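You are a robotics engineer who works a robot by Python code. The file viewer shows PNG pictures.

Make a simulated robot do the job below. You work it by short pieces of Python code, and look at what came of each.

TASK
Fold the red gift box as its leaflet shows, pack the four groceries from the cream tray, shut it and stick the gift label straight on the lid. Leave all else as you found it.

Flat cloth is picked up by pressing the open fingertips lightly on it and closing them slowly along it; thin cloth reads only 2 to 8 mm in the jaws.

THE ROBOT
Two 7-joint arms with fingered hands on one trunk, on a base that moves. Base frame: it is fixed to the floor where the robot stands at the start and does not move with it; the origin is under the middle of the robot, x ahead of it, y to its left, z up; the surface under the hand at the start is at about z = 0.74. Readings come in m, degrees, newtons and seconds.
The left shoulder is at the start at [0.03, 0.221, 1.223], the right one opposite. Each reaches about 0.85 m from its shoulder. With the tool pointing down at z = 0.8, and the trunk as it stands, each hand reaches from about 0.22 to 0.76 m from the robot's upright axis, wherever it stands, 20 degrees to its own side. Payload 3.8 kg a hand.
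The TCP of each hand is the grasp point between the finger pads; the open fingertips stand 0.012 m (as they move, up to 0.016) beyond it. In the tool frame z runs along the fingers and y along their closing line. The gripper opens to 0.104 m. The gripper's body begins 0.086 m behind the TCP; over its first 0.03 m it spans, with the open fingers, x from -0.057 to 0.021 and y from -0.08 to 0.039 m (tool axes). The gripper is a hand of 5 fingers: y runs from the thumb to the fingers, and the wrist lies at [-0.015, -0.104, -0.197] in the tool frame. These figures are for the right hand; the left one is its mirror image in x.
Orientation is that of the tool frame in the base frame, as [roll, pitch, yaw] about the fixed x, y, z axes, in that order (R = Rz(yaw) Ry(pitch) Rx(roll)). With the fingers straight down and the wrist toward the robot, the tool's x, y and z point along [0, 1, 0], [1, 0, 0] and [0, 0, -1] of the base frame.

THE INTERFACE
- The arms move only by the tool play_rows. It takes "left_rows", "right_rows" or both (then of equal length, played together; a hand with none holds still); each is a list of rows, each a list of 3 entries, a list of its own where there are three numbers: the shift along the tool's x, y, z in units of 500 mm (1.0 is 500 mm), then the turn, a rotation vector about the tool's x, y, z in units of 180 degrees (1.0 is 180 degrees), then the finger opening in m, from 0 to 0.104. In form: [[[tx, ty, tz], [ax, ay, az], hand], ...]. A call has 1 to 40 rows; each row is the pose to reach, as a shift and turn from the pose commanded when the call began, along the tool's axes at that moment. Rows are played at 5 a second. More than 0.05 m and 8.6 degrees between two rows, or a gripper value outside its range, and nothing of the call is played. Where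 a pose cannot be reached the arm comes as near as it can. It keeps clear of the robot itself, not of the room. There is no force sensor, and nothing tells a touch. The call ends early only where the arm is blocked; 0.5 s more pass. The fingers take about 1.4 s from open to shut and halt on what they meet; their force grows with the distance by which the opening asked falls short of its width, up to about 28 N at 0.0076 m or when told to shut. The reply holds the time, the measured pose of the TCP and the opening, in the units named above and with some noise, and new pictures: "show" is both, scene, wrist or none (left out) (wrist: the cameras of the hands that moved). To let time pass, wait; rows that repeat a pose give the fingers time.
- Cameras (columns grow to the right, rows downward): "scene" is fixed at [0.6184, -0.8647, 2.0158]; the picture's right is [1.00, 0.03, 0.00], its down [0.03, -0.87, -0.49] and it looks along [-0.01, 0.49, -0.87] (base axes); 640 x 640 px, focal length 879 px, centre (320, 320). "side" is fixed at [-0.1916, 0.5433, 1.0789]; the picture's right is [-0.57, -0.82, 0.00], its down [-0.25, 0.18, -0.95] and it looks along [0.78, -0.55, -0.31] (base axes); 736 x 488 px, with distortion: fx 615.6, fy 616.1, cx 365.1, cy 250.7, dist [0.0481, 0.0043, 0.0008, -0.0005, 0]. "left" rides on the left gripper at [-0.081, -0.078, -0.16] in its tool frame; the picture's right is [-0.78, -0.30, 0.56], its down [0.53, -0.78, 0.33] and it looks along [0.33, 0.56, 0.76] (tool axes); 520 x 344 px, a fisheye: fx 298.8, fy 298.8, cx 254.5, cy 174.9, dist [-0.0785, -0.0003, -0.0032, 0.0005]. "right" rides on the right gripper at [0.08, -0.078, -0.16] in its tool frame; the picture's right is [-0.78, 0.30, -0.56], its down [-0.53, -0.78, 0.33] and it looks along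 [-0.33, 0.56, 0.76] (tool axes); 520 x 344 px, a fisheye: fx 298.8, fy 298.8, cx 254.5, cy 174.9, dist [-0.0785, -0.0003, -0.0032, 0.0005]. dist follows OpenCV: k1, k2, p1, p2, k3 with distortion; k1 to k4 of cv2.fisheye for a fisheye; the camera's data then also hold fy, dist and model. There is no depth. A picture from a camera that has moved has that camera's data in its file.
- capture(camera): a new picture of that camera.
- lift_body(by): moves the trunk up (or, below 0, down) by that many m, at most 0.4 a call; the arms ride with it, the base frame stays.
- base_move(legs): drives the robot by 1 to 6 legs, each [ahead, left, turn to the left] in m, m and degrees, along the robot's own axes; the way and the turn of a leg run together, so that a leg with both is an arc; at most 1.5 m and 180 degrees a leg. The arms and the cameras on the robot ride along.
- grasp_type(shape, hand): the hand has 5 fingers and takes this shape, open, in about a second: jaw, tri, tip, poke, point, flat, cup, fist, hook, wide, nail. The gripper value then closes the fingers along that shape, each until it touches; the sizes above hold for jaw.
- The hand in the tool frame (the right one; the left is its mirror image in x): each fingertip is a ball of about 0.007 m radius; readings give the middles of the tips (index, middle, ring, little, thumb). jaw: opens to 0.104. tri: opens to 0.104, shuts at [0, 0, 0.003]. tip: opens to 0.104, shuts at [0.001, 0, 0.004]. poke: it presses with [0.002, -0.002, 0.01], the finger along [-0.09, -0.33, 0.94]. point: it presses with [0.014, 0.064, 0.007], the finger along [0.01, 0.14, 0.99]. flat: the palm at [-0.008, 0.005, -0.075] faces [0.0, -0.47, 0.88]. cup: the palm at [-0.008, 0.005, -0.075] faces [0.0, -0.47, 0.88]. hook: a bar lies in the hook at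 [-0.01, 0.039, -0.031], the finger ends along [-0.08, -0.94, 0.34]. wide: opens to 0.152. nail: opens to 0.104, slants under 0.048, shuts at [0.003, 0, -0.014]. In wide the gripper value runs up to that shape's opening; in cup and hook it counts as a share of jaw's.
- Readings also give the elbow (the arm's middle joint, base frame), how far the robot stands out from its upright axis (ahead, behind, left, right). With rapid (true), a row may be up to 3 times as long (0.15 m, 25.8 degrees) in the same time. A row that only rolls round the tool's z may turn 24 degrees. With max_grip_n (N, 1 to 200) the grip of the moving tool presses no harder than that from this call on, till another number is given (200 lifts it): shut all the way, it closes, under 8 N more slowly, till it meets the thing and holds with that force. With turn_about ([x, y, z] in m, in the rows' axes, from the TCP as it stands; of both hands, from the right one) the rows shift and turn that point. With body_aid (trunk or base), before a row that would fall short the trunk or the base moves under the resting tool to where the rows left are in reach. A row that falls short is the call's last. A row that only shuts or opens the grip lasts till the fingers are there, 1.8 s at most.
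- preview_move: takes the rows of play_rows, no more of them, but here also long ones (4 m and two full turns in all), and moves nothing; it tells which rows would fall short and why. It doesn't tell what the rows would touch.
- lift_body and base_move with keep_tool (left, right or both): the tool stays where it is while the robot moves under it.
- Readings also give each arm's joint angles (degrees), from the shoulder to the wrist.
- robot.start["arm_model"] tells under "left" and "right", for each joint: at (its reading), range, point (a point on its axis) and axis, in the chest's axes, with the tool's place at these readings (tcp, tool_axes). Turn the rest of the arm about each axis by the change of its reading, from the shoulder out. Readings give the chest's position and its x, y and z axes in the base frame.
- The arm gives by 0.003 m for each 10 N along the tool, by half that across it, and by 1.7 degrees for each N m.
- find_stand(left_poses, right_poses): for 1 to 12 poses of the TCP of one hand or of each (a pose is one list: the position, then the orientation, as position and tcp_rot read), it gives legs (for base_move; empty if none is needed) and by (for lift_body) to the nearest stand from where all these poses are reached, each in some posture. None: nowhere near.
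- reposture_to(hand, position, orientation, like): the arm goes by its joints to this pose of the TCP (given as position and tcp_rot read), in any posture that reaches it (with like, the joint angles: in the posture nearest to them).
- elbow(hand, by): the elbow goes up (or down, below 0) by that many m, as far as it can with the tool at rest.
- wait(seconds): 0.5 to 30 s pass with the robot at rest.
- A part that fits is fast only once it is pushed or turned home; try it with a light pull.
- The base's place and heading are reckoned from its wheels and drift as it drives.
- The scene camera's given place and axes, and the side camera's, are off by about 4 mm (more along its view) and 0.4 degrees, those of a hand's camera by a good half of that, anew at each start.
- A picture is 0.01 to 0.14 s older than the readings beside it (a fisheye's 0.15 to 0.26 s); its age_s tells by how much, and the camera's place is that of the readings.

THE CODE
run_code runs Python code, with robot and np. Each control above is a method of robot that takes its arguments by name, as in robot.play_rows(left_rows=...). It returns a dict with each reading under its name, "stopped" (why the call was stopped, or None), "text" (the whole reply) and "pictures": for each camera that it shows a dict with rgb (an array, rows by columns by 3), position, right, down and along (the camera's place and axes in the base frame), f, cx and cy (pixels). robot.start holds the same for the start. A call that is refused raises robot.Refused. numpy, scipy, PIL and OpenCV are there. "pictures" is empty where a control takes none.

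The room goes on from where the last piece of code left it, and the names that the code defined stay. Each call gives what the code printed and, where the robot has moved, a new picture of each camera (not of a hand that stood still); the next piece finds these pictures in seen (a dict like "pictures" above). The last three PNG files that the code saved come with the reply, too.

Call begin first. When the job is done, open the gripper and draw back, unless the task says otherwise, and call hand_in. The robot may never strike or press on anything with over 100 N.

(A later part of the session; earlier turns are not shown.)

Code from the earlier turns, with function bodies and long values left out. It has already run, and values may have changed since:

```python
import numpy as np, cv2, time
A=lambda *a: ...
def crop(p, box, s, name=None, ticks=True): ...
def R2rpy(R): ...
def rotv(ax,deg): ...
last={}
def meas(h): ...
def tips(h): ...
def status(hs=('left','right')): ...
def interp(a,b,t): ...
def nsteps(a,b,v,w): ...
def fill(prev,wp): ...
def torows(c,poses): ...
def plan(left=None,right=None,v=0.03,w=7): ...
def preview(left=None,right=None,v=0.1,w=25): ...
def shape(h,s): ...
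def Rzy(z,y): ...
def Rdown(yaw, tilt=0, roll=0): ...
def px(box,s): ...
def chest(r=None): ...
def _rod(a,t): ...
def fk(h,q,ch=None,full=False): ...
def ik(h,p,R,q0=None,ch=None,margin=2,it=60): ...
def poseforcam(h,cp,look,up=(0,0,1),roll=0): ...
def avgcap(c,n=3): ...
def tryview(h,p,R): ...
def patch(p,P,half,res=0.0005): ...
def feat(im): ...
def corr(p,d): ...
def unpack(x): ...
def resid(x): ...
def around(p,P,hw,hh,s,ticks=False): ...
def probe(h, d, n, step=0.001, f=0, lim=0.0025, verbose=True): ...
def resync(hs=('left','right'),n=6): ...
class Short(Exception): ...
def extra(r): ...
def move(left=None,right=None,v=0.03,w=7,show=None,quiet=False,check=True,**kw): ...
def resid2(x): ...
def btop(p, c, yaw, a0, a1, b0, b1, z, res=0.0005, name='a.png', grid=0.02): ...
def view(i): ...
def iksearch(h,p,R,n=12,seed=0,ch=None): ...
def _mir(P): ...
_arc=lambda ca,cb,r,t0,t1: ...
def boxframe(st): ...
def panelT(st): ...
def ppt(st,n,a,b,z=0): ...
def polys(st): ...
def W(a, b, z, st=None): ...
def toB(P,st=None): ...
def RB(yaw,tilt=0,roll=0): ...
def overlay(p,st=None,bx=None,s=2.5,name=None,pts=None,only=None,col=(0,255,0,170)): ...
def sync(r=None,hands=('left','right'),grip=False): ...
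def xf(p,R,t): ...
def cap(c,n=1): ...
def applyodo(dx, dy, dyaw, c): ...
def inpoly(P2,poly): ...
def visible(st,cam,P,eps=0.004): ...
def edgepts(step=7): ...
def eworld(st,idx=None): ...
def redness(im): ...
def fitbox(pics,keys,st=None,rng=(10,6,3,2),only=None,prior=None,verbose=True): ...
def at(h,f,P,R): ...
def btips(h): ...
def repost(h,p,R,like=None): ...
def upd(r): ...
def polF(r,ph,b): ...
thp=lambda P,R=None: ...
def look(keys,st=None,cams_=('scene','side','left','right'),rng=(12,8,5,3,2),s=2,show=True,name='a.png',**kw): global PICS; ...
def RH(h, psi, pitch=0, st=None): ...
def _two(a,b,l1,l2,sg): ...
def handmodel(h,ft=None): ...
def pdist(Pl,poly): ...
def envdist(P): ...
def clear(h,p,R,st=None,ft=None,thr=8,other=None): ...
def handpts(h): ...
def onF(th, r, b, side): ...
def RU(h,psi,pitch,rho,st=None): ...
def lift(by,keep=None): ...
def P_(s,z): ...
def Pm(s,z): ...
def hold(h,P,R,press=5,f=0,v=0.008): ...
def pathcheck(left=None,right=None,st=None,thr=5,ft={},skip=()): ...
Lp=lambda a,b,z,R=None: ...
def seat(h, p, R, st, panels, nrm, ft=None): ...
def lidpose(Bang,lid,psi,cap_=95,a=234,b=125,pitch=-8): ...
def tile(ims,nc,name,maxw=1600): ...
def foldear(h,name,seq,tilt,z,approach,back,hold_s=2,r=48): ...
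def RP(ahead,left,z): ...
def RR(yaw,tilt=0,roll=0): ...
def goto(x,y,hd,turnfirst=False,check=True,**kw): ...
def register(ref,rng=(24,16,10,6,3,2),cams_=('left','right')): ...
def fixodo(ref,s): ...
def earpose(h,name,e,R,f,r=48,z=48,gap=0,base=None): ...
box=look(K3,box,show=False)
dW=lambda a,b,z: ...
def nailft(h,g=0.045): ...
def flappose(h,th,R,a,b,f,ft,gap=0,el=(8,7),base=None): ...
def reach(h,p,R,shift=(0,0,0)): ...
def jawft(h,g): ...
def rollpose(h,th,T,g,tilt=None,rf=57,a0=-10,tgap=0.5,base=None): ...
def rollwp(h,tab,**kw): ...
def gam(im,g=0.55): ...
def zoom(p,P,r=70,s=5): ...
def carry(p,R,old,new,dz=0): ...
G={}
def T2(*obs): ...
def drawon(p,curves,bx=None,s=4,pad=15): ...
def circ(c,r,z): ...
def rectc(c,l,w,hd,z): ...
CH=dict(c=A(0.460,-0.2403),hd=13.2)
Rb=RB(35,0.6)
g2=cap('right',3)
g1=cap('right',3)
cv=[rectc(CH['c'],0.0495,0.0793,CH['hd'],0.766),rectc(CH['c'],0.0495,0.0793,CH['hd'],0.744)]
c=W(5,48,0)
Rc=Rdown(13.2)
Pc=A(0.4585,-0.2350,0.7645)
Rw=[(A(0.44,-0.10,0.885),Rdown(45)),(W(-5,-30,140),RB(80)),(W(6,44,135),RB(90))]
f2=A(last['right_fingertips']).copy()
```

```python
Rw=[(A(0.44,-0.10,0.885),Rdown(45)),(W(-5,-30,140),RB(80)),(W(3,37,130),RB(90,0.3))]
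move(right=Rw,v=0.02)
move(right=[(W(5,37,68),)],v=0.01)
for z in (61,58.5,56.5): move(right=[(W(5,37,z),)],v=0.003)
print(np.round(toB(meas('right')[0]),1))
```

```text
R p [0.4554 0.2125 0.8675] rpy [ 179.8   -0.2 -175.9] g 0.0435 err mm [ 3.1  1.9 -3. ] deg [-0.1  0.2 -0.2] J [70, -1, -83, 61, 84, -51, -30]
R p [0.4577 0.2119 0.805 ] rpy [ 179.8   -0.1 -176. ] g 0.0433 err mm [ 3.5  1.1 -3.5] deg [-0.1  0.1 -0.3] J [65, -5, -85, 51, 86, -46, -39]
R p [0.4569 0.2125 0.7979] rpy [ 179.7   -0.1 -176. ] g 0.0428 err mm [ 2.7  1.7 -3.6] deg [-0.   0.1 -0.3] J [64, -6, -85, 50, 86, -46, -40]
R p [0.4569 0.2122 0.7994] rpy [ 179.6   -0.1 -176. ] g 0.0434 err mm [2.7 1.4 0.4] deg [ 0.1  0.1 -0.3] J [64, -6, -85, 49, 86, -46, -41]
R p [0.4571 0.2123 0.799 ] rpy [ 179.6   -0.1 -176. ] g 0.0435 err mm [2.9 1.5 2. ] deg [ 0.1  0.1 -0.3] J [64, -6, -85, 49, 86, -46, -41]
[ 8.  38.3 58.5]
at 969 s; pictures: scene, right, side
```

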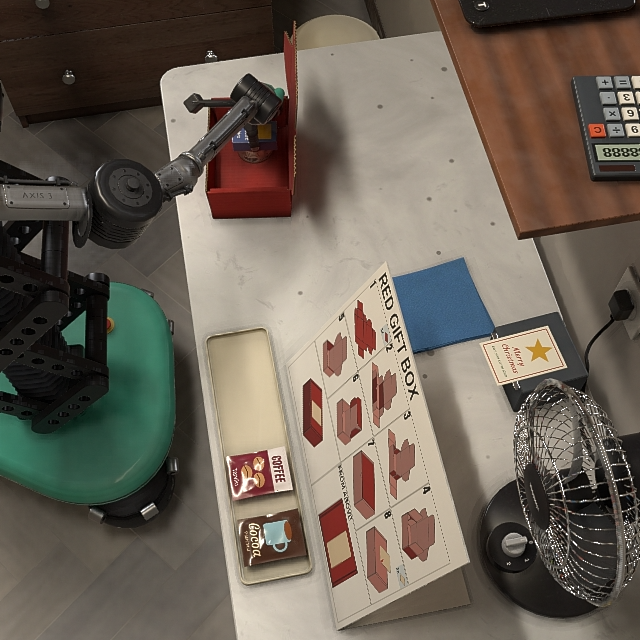

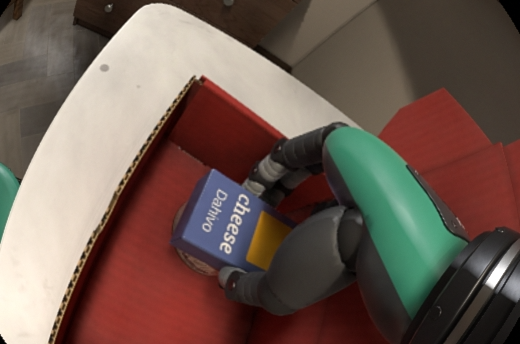

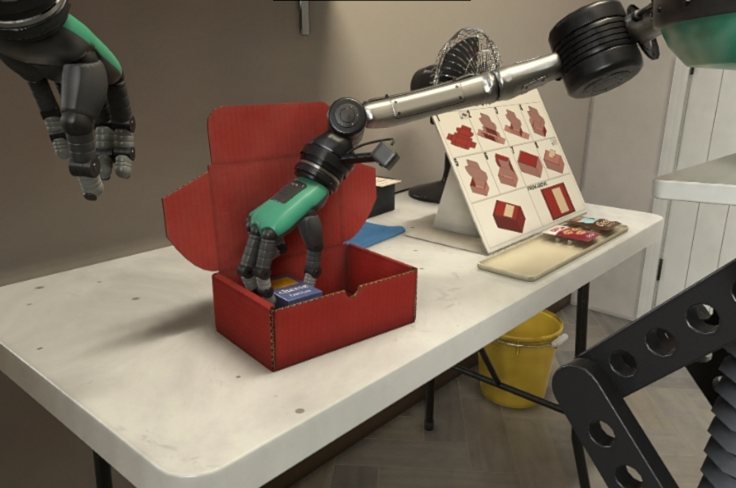

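```python
move(right=[(W(5,37,60),)],v=0.003)
move(right=[(None,None,0.056)]); upd(robot.wait(seconds=0.5))
move(right=[(W(4,36,90),)],v=0.006); move(right=[(W(-5,25,140),)],v=0.015)
Rw=[(W(-15,-60,140),RB(60)),(A(0.45,-0.14,0.87),Rdown(20)),(A(0.47,-0.30,0.86),Rdown(-30)),(A(0.510,-0.423,0.835),Rdown(-77),0.086)]
pathcheck(right=Rw,thr=20); move(right=Rw,v=0.025); upd(robot.wait(seconds=0.8)); g1=cap('right',3)
CF=dict(c=A(0.5108,-0.4225),hd=13.6); CO=dict(c=A(0.5355,-0.5185),hd=13.6)
cv=[rectc(CF['c'],0.089,0.069,CF['hd'],0.757),rectc(CO['c'],0.089,0.069,CO['hd'],0.757)]
G['scene']=cap('scene',3)
tile([drawon(g1,cv,s=4,pad=30),drawon(G['side'],cv,s=8)],2,'a.png')
```

```text
R p [0.4569 0.212  0.7996] rpy [ 179.7   -0.2 -175.8] g 0.0435 err mm [ 2.7  1.2 -0.9] deg [-0.   0.2 -0.1] J [64, -6, -85, 50, 86, -46, -40]
R p [0.4552 0.2118 0.7969] rpy [ 179.8   -0.2 -175.8] g 0.0567 err mm [ 1.   1.  -3.6] deg [-0.1  0.2 -0.1] J [64, -6, -85, 49, 86, -46, -41]
R p [0.4555 0.2113 0.8273] rpy [ 179.8   -0.2 -175.8] g 0.056 err mm [ 2.2  1.6 -3.2] deg [-0.1  0.2 -0.1] J [66, -3, -84, 56, 84, -48, -35]
R p [0.4462 0.2    0.8779] rpy [ 179.8   -0.1 -175.8] g 0.056 err mm [ 1.   1.9 -2.6] deg [-0.1  0.1 -0.1] J [71, 3, -84, 68, 83, -51, -27]
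check right {}
R p [ 0.5123 -0.422   0.8346] rpy [179.7   0.2  12.9] g 0.0872 err mm [ 2.3  1.  -0.4] deg [-0.3  0.1 -0.1] J [54, 70, -75, 102, 40, -92, 124]
at 982 s; pictures: scene, right, side, a.png
```

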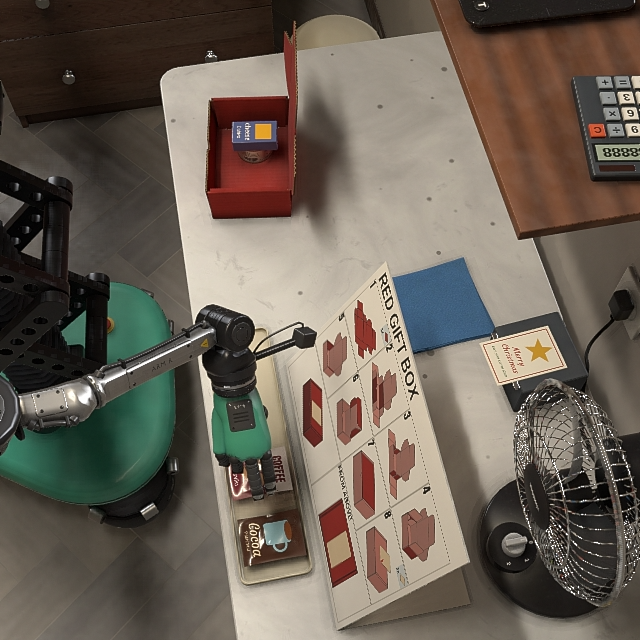

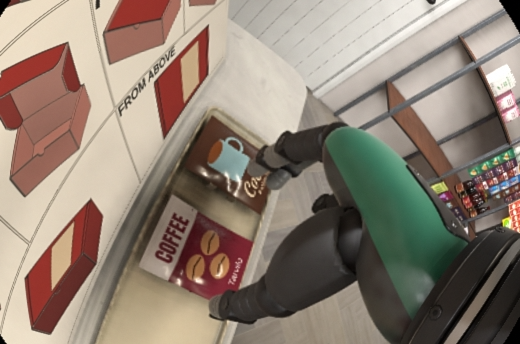

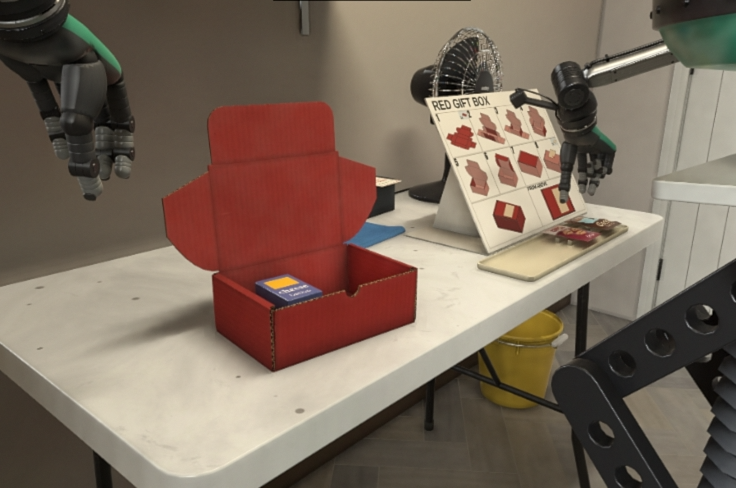

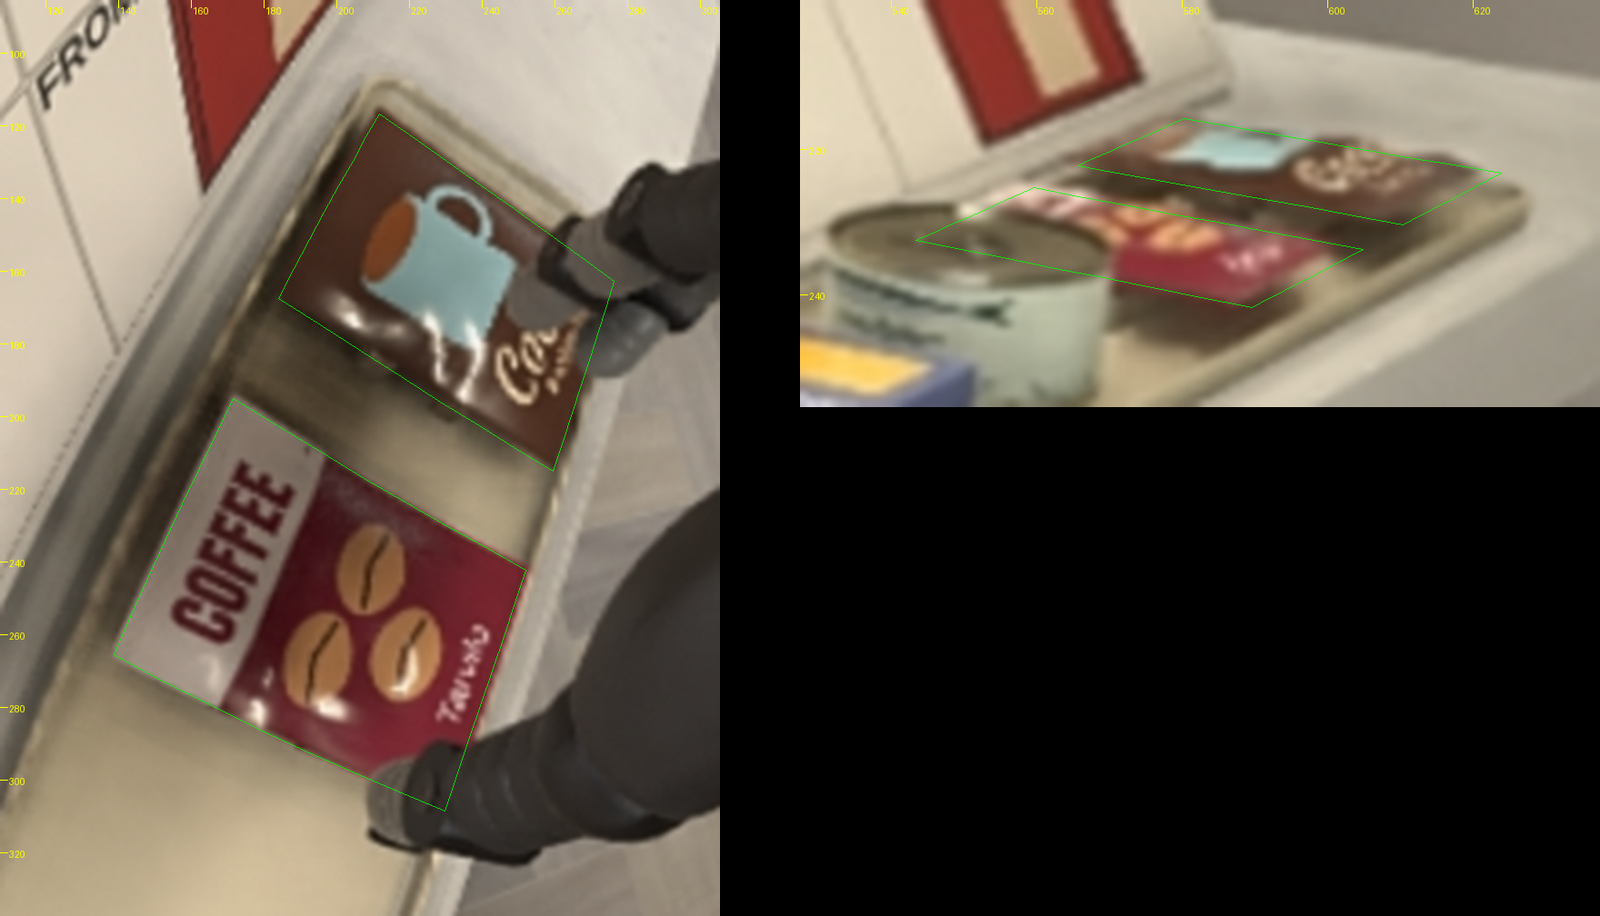

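```python
Rk=Rdown(-76.4); Pk=A(0.5092,-0.4235,0.7585)
move(right=[(Pk+A(0,0,0.03),Rk,0.082)],v=0.012); move(right=[(Pk,)],v=0.005); print(np.round(tips('right')[[0,1,4]],4))
move(right=[(None,None,0.072)]); move(right=[(None,None,0.045)],max_grip_n=8); upd(robot.wait(seconds=0.7)); status(['right'])
print(np.round(A(last['right_fingertips'])*1000)); zpick=meas('right')[0][2]
move(right=[(Pk+A(0,0,0.035),)],v=0.005); upd(robot.wait(seconds=0.6)); status(['right'])
crop(cap('side',3),(520,180,640,260),7,'b.png')
```

```text
R p [ 0.5116 -0.4223  0.7889] rpy [179.7   0.3  13.4] g 0.0817 err mm [2.4 1.2 0.4] deg [-0.4  0.2 -0.2] J [50, 66, -76, 97, 37, -87, 126]
R p [ 0.5107 -0.4235  0.759 ] rpy [179.7   0.3  13.4] g 0.0812 err mm [1.5 0.  0.5] deg [-0.4  0.2 -0.2] J [48, 63, -77, 92, 35, -84, 127]
[[ 0.5311 -0.4677  0.7536]
 [ 0.5144 -0.4721  0.7558]
 [ 0.4994 -0.3766  0.7562]]
R p [ 0.5108 -0.4234  0.7589] rpy [179.7   0.3  13.4] g 0.0722 err mm [1.6 0.1 0.4] deg [-0.4  0.2 -0.2] J [48, 63, -77, 92, 35, -84, 127]
R p [ 0.5108 -0.4233  0.7589] rpy [179.7   0.3  13.4] g 0.0587 err mm [1.6 0.2 0.4] deg [-0.4  0.2 -0.2] J [48, 63, -77, 92, 35, -84, 127]
R p [ 0.5108 -0.4233  0.7589] rpy [179.7   0.3  13.4] g 0.054 err mm [1.6 0.2 0.4] deg [-0.4  0.2 -0.2] J [48, 63, -77, 92, 35, -84, 127]
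[[  9.  35.   4.]
 [-10.  32.   4.]
 [-25.  -6. -64.]
 [-38.  -6. -69.]
 [ -0. -37.   3.]]
R p [ 0.5109 -0.4215  0.7952] rpy [179.7   0.2  13.4] g 0.0527 err mm [1.7 2.  1.7] deg [-0.3  0.1 -0.2] J [52, 66, -78, 97, 37, -87, 126]
R p [ 0.5108 -0.4213  0.795 ] rpy [179.7   0.3  13.4] g 0.0527 err mm [1.6 2.2 1.5] deg [-0.4  0.2 -0.2] J [52, 66, -78, 97, 37, -87, 126]
at 990 s; pictures: scene, right, side, b.png
```

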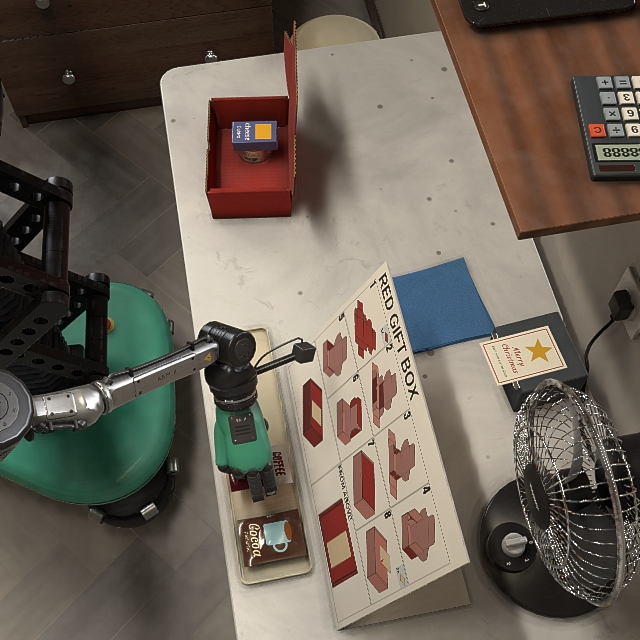

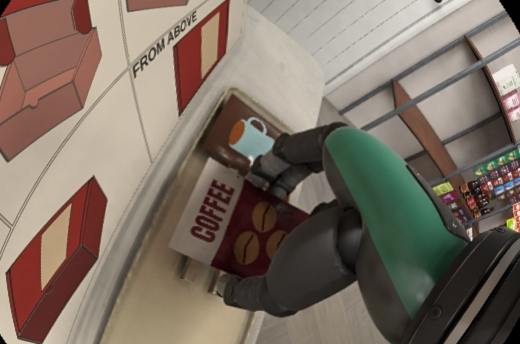

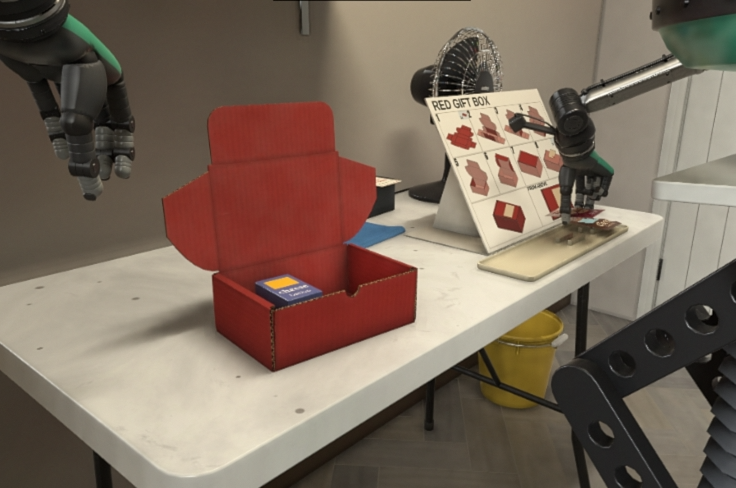

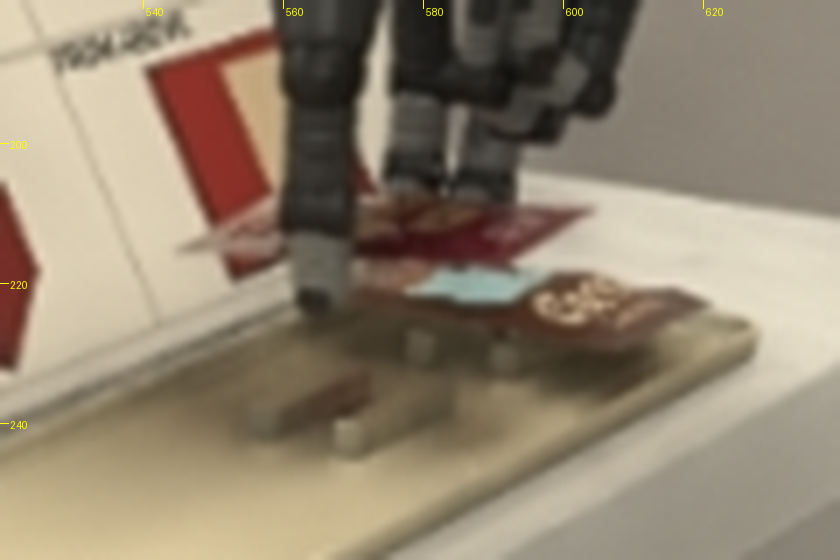

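```python
move(right=[(Pk+A(-0.005,0.005,0.085),)],v=0.006); upd(robot.wait(seconds=0.6))
g1=cap('right',3)
tile([crop(g1,(140,110,380,330),3.5),crop(cap('side',3),(520,150,640,250),7)],2,'b.png'); print(np.round(A(last['right_fingertips'])*1000))
```

```text
R p [ 0.5064 -0.417   0.8429] rpy [179.7   0.2  13.4] g 0.0524 err mm [ 2.2  1.5 -0.6] deg [-0.3  0.1 -0.2] J [54, 71, -74, 105, 40, -93, 125]
[[ 10.  33.   4.]
 [ -9.  28.   4.]
 [-25.  -4. -65.]
 [-37.  -6. -71.]
 [ -1. -36.   2.]]
at 993 s; pictures: scene, right, side, b.png
```

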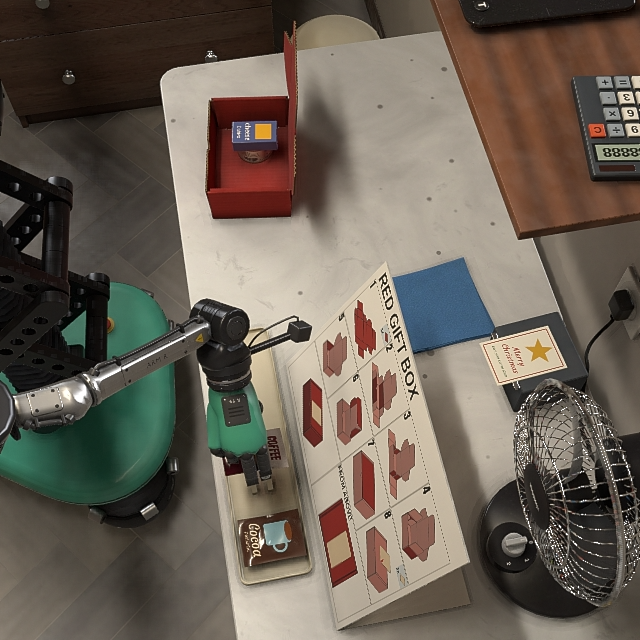

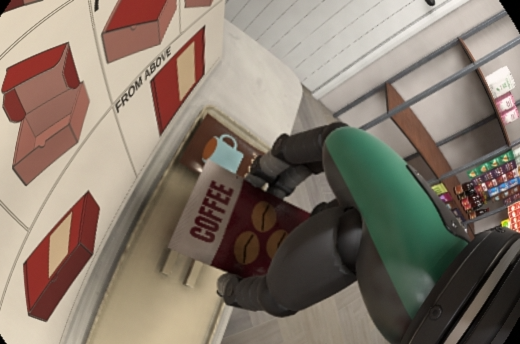

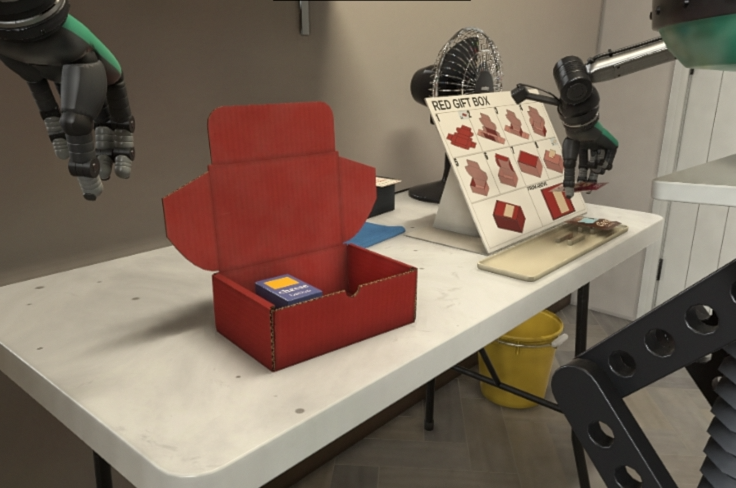

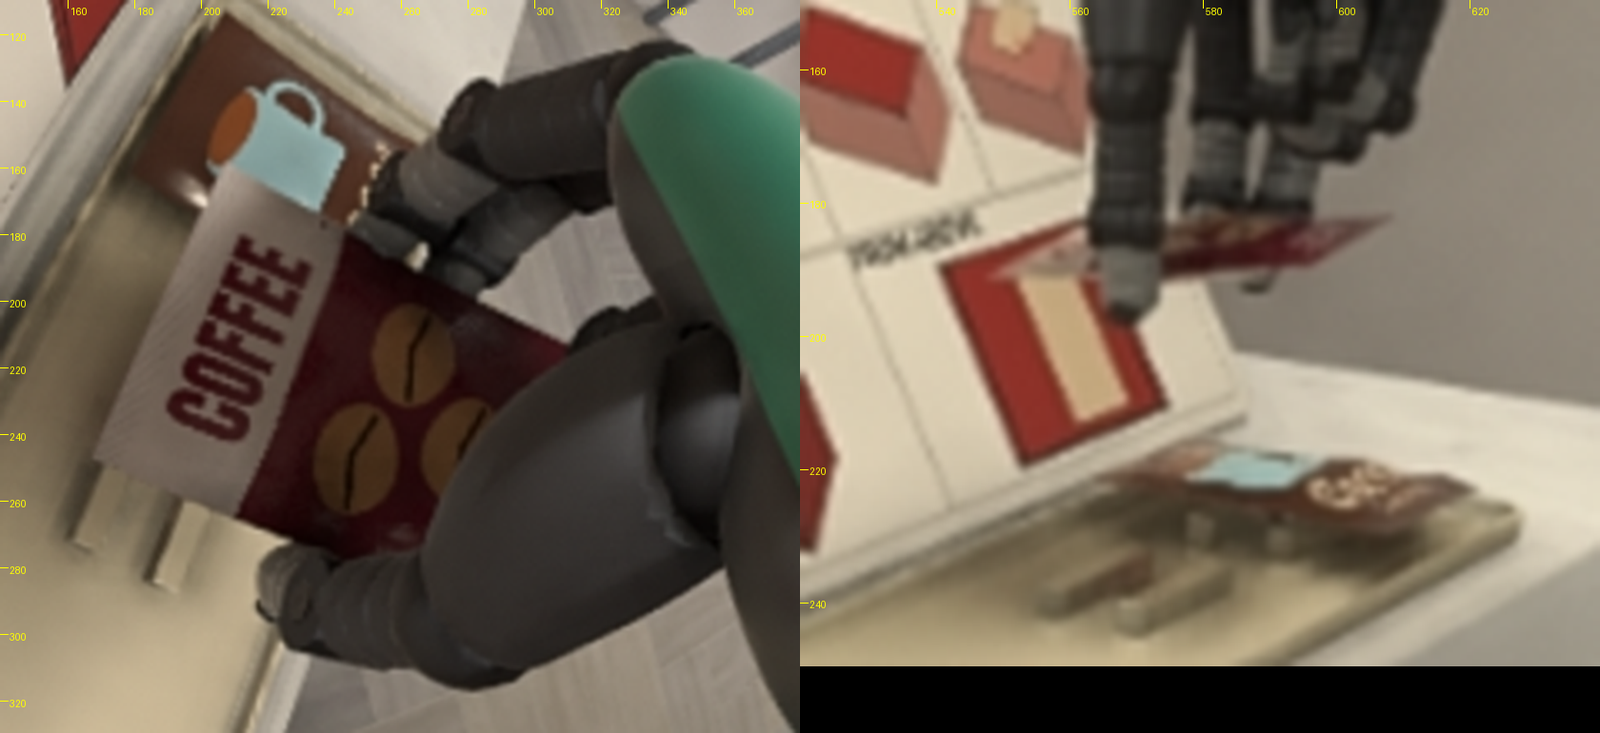

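```python
Rw=[(A(0.47,-0.30,0.86),Rdown(-40)),(A(0.445,-0.10,0.875),Rdown(-5)),(W(-14,-37,128),RB(0))]
pathcheck(right=Rw,thr=15); move(right=Rw,v=0.016,w=5); upd(robot.wait(seconds=0.5))
print(np.round(A(last['right_fingertips'])*1000))
f2=A(last['right_fingertips']).copy(); f2[[0,1],1]=0.044; f2[4,1]=-0.044
for a in (-4,-2,0): print(a,clear('right',W(a,-36,16),RB(0),ft=f2,thr=12))
move(right=[(W(-5,-37,100),RB(0))],v=0.01); print(np.round(toB(meas('right')[0]),1))
```

```text
check right {}
R p [0.4432 0.1384 0.8658] rpy [-179.8    0.1   94.2] g 0.0488 err mm [ 2.4  2.8 -2.7] deg [-0.1  0.2 -0.1] J [63, 3, -86, 89, 22, -90, 88]
[[ 10.  33.   4.]
 [ -9.  28.   4.]
 [-25.  -4. -65.]
 [-37.  -6. -71.]
 [ -0. -34.   2.]]
-4 table:indextip+5,middletip+5,thtip+6 | base:indextip+2,middletip+2,thtip+2 | F:th2+4,thtip+5,th1+7 | B:middle1+8,middle2+9,middletip+12 | MR:little1+9 | IR:little1+9,little2+10
-2 table:indextip+5,middletip+5,thtip+6 | base:indextip+2,middletip+2,thtip+2 | F:th2+6,thtip+7,th1+9 | B:middle1+6,middle2+7,middletip+10 | MR:little1+9 | IR:little1+9,little2+10
0 table:indextip+5,middletip+5,thtip+6 | base:indextip+2,middletip+2,thtip+2 | F:th2+8,thtip+9,th1+11 | B:middle1+4,middle2+5,middletip+8 | MR:little1+9 | IR:little1+9,little2+10
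R p [0.4529 0.1379 0.8371] rpy [-179.7    0.2   94.3] g 0.0493 err mm [ 3.1  1.6 -3.4] deg [-0.2  0.3  0. ] J [62, 3, -89, 85, 22, -86, 89]
[ -1.8 -35.6  96.6]
at 1002 s; pictures: scene, right, side
```

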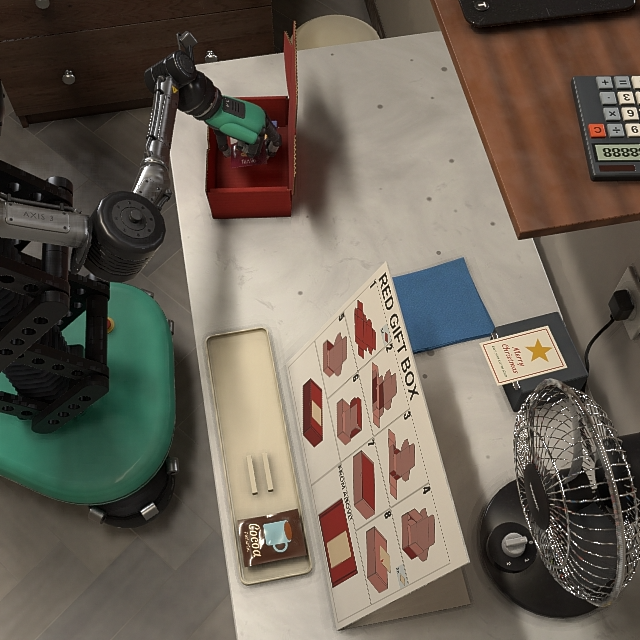

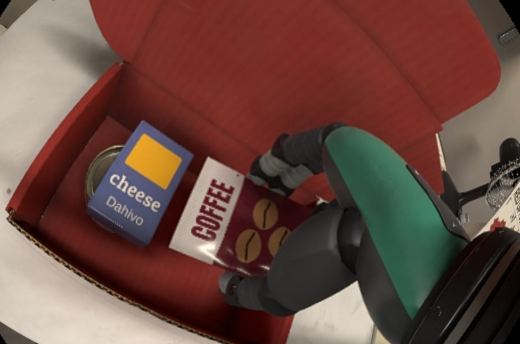

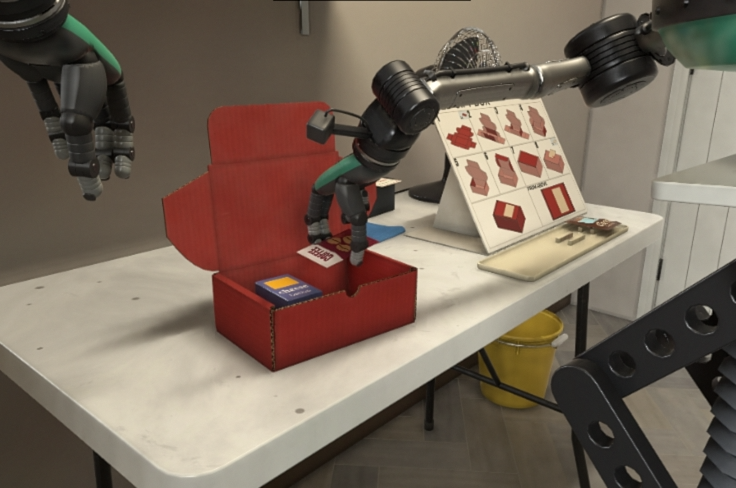

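```python
move(right=[(W(-5,-39,40),RB(0))],v=0.008); move(right=[(W(-5,-39,20),)],v=0.004); print(np.round(toB(meas('right')[0]),1))
move(right=[(None,None,0.062)]); move(right=[(None,None,0.074)]); upd(robot.wait(seconds=0.6))
move(right=[(W(-5,-39,60),)],v=0.006); move(right=[(W(-10,-45,135),)],v=0.015); upd(robot.wait(seconds=0.7))
g2=cap('right',3); crop(g2,(40,90,340,344),3.5,'b.png')
```

```text
R p [0.4512 0.1367 0.777 ] rpy [-179.7    0.    94.4] g 0.0459 err mm [ 1.2  2.4 -3.5] deg [-0.   0.3  0.1] J [57, 1, -91, 77, 17, -78, 91]
R p [0.4515 0.1348 0.7577] rpy [-179.7    0.    94.3] g 0.0463 err mm [ 1.5  0.5 -2.8] deg [-0.   0.3  0. ] J [56, 0, -93, 74, 16, -76, 92]
[ -3.4 -38.6  17.2]
R p [0.4516 0.1349 0.7575] rpy [-179.7    0.    94.3] g 0.0616 err mm [ 1.6  0.6 -3. ] deg [-0.   0.3  0. ] J [56, 0, -93, 74, 16, -76, 92]
R p [0.4515 0.135  0.7575] rpy [-179.7    0.    94.3] g 0.0753 err mm [ 1.5  0.7 -3. ] deg [-0.   0.3  0. ] J [56, 0, -93, 74, 16, -76, 92]
R p [0.4521 0.1357 0.7978] rpy [-179.7    0.    94.3] g 0.0751 err mm [ 2.1  1.4 -2.7] deg [-0.   0.3  0. ] J [59, 2, -91, 80, 18, -81, 90]
R p [0.4484 0.1288 0.8727] rpy [-179.8    0.5   94.4] g 0.0751 err mm [ 3.   0.9 -2.8] deg [-0.5  0.2  0.1] J [64, 5, -86, 91, 23, -91, 88]
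at 1013 s; pictures: scene, right, side, b.png
```

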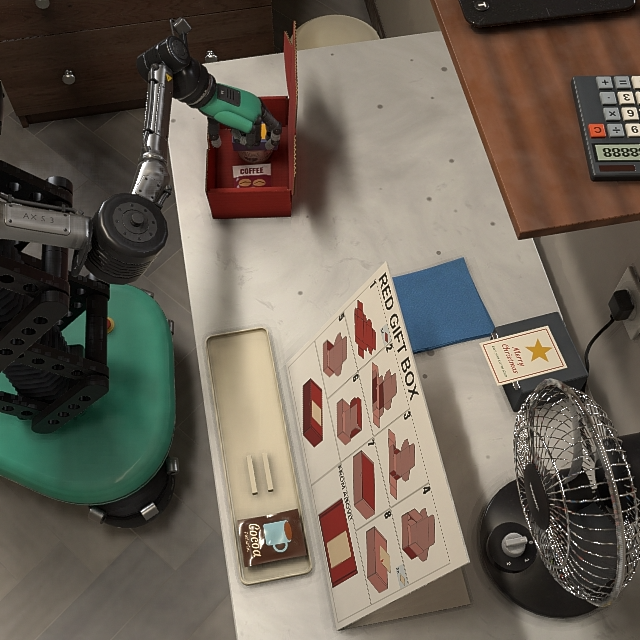

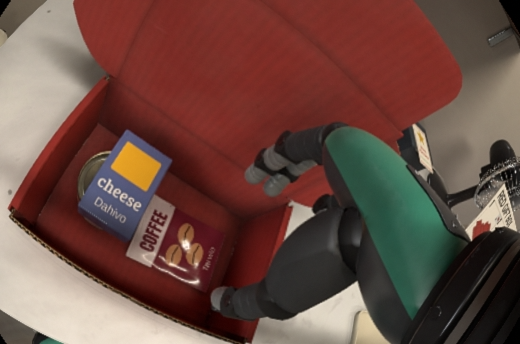

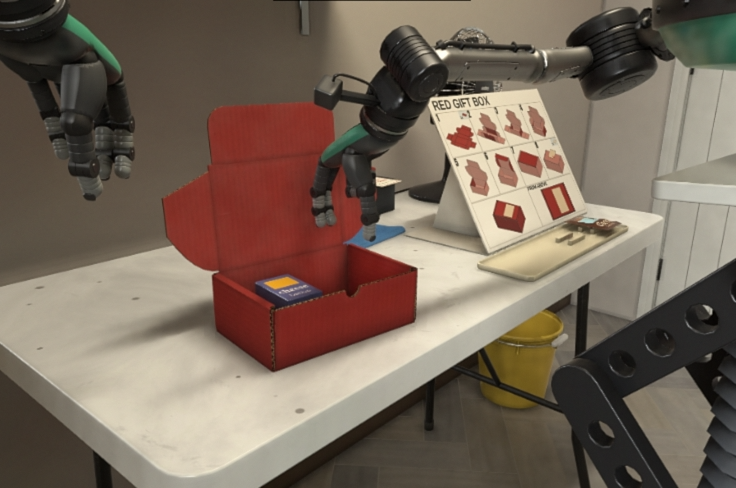

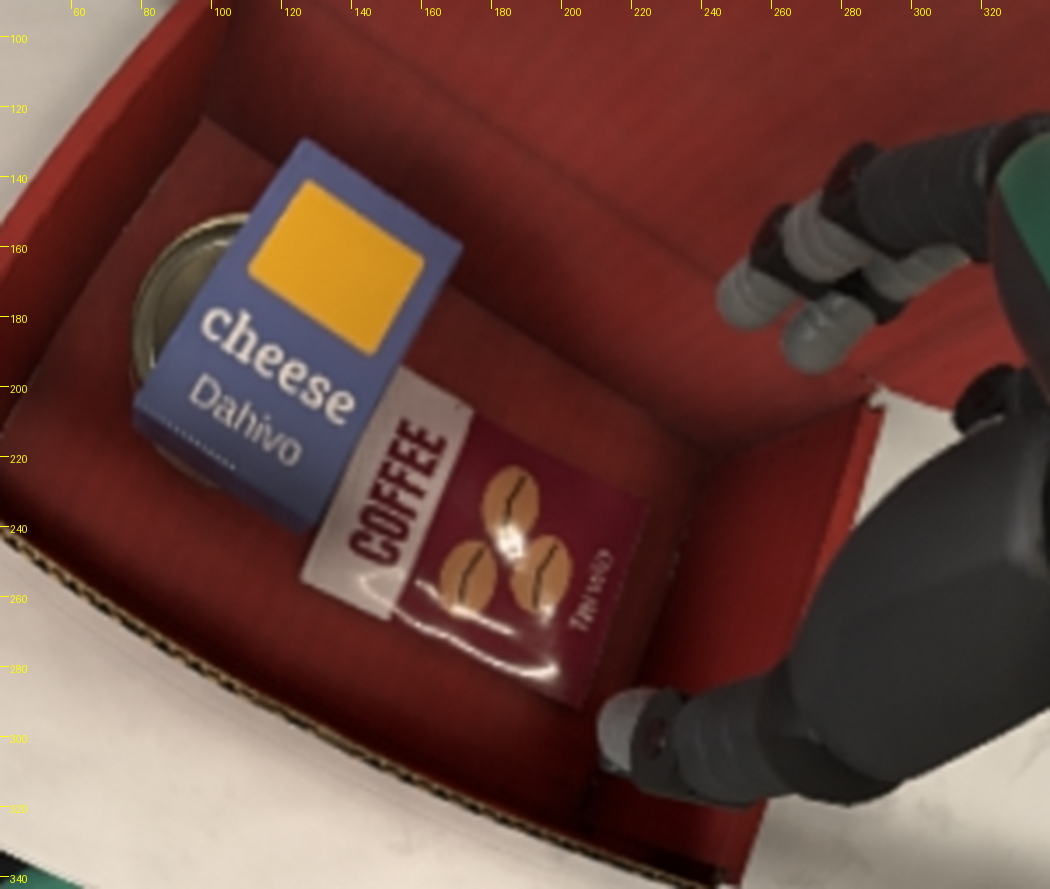

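```python
Rw=[(A(0.445,-0.10,0.875),Rdown(-5)),(A(0.48,-0.33,0.86),Rdown(-45)),(A(0.533,-0.519,0.83),Rk,0.076)]
pathcheck(right=Rw,thr=20); move(right=Rw,v=0.025); upd(robot.wait(seconds=0.8)); g1=cap('right',3); G['scene2']=cap('scene',2)
u=A(np.cos(np.radians(13.6)),np.sin(np.radians(13.6)),0); vv=A(u[1],-u[0],0); c3=A(CO['c'][0],CO['c'][1],0)
tipc=[circ(c3+vv*0.045+u*k*0.009,0.007,0.751) for k in (-1,1)]+[circ(c3-vv*0.045,0.007,0.751)]
cv=[rectc(CO['c'],0.089,0.069,CO['hd'],0.757)]+tipc
tile([drawon(g1,cv,s=5,pad=25),drawon(G['scene'],cv,s=7,pad=20)],2,'a.png')
```

```text
check right {}
R p [ 0.5359 -0.5179  0.8291] rpy [179.7   0.3  13.5] g 0.0768 err mm [ 2.9  1.1 -0.9] deg [-0.4  0.2 -0.1] J [53, 74, -74, 90, 42, -79, 113]
at 1020 s; pictures: scene, right, side, a.png
```

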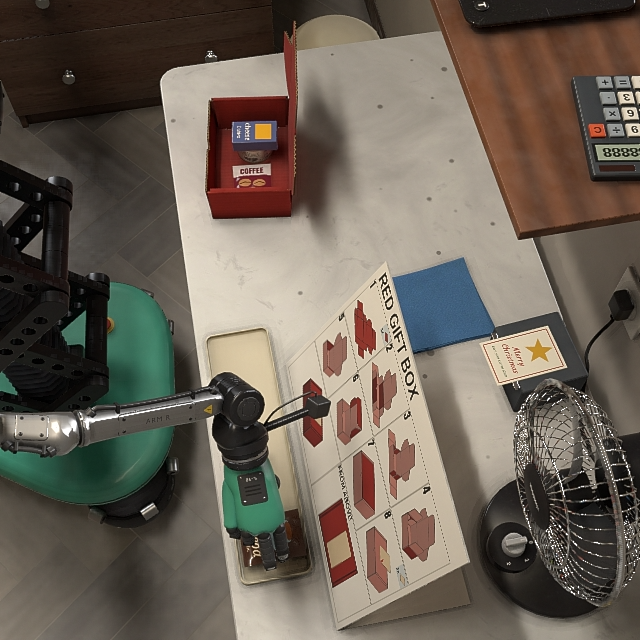

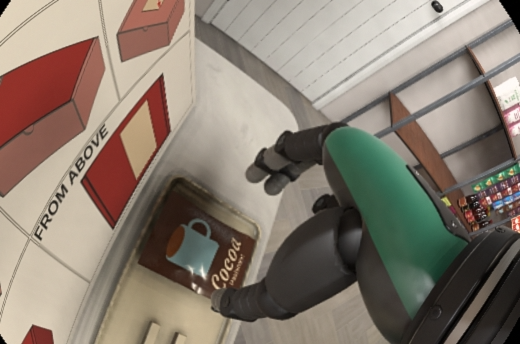

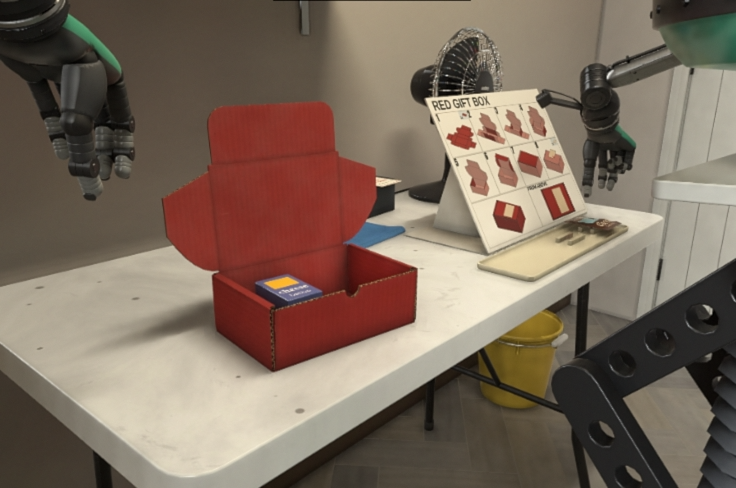

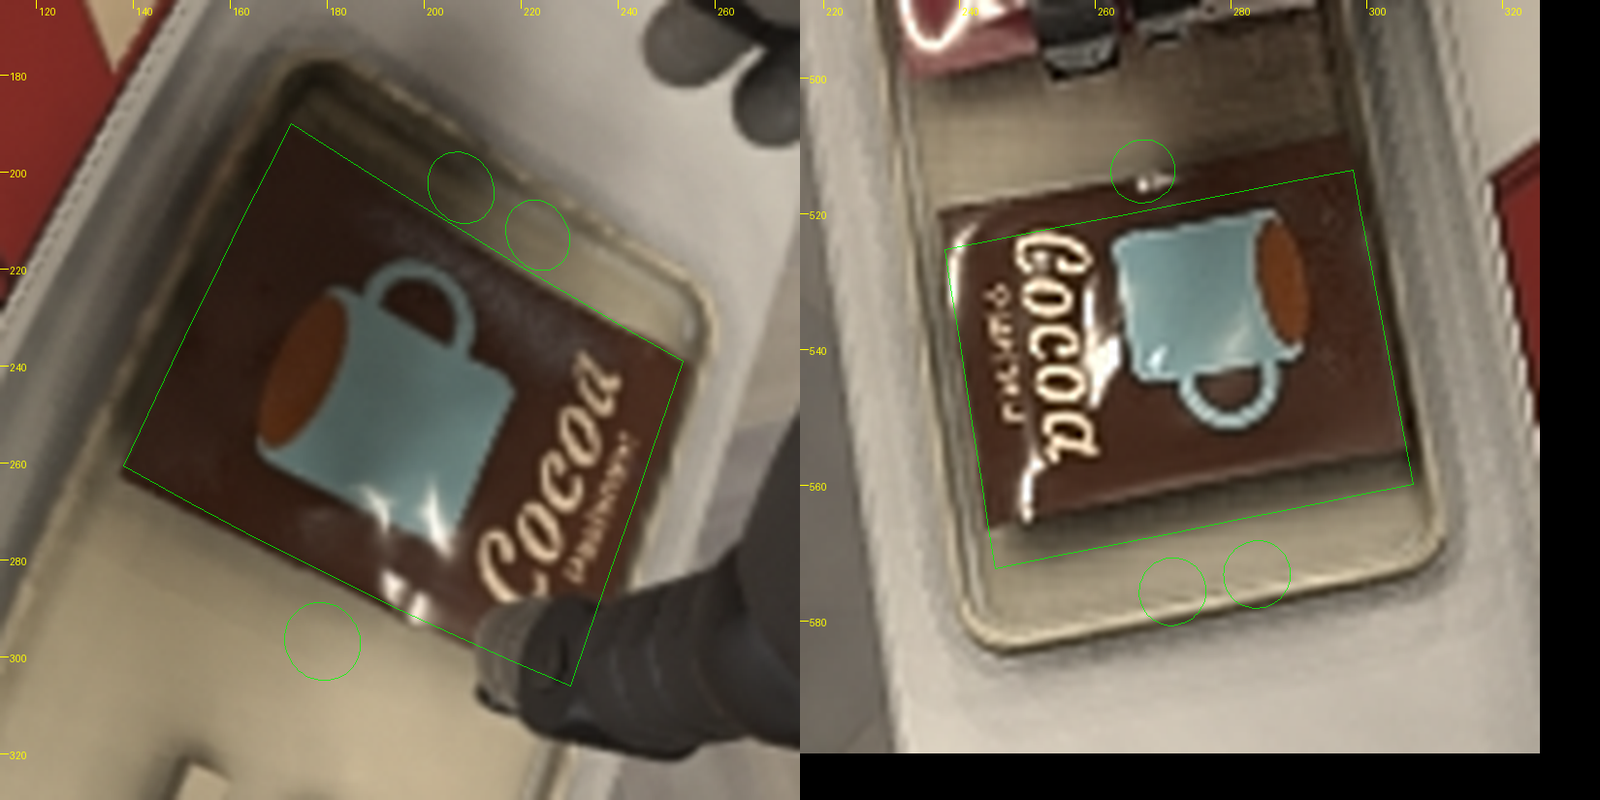

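```python
Pk=A(0.5335,-0.5185,0.7585)
move(right=[(Pk+A(0,0,0.03),Rk,0.080)],v=0.012); move(right=[(Pk,)],v=0.005); print(np.round(tips('right')[[0,1,4]],4))
move(right=[(None,None,0.070)]); move(right=[(None,None,0.048)],max_grip_n=7); upd(robot.wait(seconds=0.7)); status(['right'])
print(np.round(A(last['right_fingertips'])*1000))
move(right=[(Pk+A(0,0,0.03),)],v=0.005); move(right=[(Pk+A(-0.008,0.01,0.08),)],v=0.007); upd(robot.wait(seconds=0.6))
g1=cap('right',3)
tile([crop(g1,(140,110,380,330),3.5),crop(cap('side',3),(535,150,655,250),7)],2,'b.png'); print(np.round(A(last['right_fingertips'])*1000))
```

```text
R p [ 0.5354 -0.5181  0.7882] rpy [179.7   0.2  13.5] g 0.081 err mm [ 1.9  0.4 -0.3] deg [-0.3  0.1 -0.1] J [50, 70, -75, 85, 39, -75, 115]
R p [ 0.5346 -0.5166  0.7597] rpy [179.6   0.1  13.6] g 0.0808 err mm [1.1 1.9 1.2] deg [-0.4  0.   0. ] J [48, 67, -76, 80, 38, -72, 116]
[[ 0.5546 -0.559   0.7556]
 [ 0.538  -0.5643  0.7557]
 [ 0.5235 -0.47    0.7561]]
R p [ 0.5344 -0.5182  0.7601] rpy [179.7   0.1  13.7] g 0.071 err mm [0.9 0.3 1.6] deg [-0.3  0.   0.1] J [48, 67, -76, 80, 38, -72, 116]
R p [ 0.5345 -0.5179  0.7604] rpy [179.7   0.1  13.7] g 0.0615 err mm [1.  0.6 1.9] deg [-0.3  0.   0.1] J [48, 67, -76, 80, 38, -72, 116]
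R p [ 0.5344 -0.518   0.7603] rpy [179.7   0.1  13.7] g 0.0567 err mm [0.9 0.5 1.8] deg [-0.3  0.   0.1] J [48, 67, -76, 80, 38, -72, 116]
[[ 10.  37.   4.]
 [ -8.  34.   4.]
 [-25.  -6. -65.]
 [-37.  -6. -70.]
 [  0. -36.   3.]]
R p [ 0.5355 -0.5171  0.7893] rpy [179.6   0.1  13.6] g 0.053 err mm [2.  1.4 0.8] deg [-0.4  0.   0. ] J [52, 70, -77, 85, 40, -74, 116]
R p [ 0.5274 -0.5066  0.8392] rpy [179.6   0.1  13.6] g 0.0536 err mm [1.9 1.9 0.7] deg [-0.4  0.   0. ] J [54, 76, -74, 94, 42, -81, 115]
[[  9.  35.   3.]
 [ -8.  31.   3.]
 [-26.  -4. -66.]
 [-37.  -6. -70.]
 [  0. -35.   3.]]
at 1029 s; pictures: scene, right, side, b.png
```

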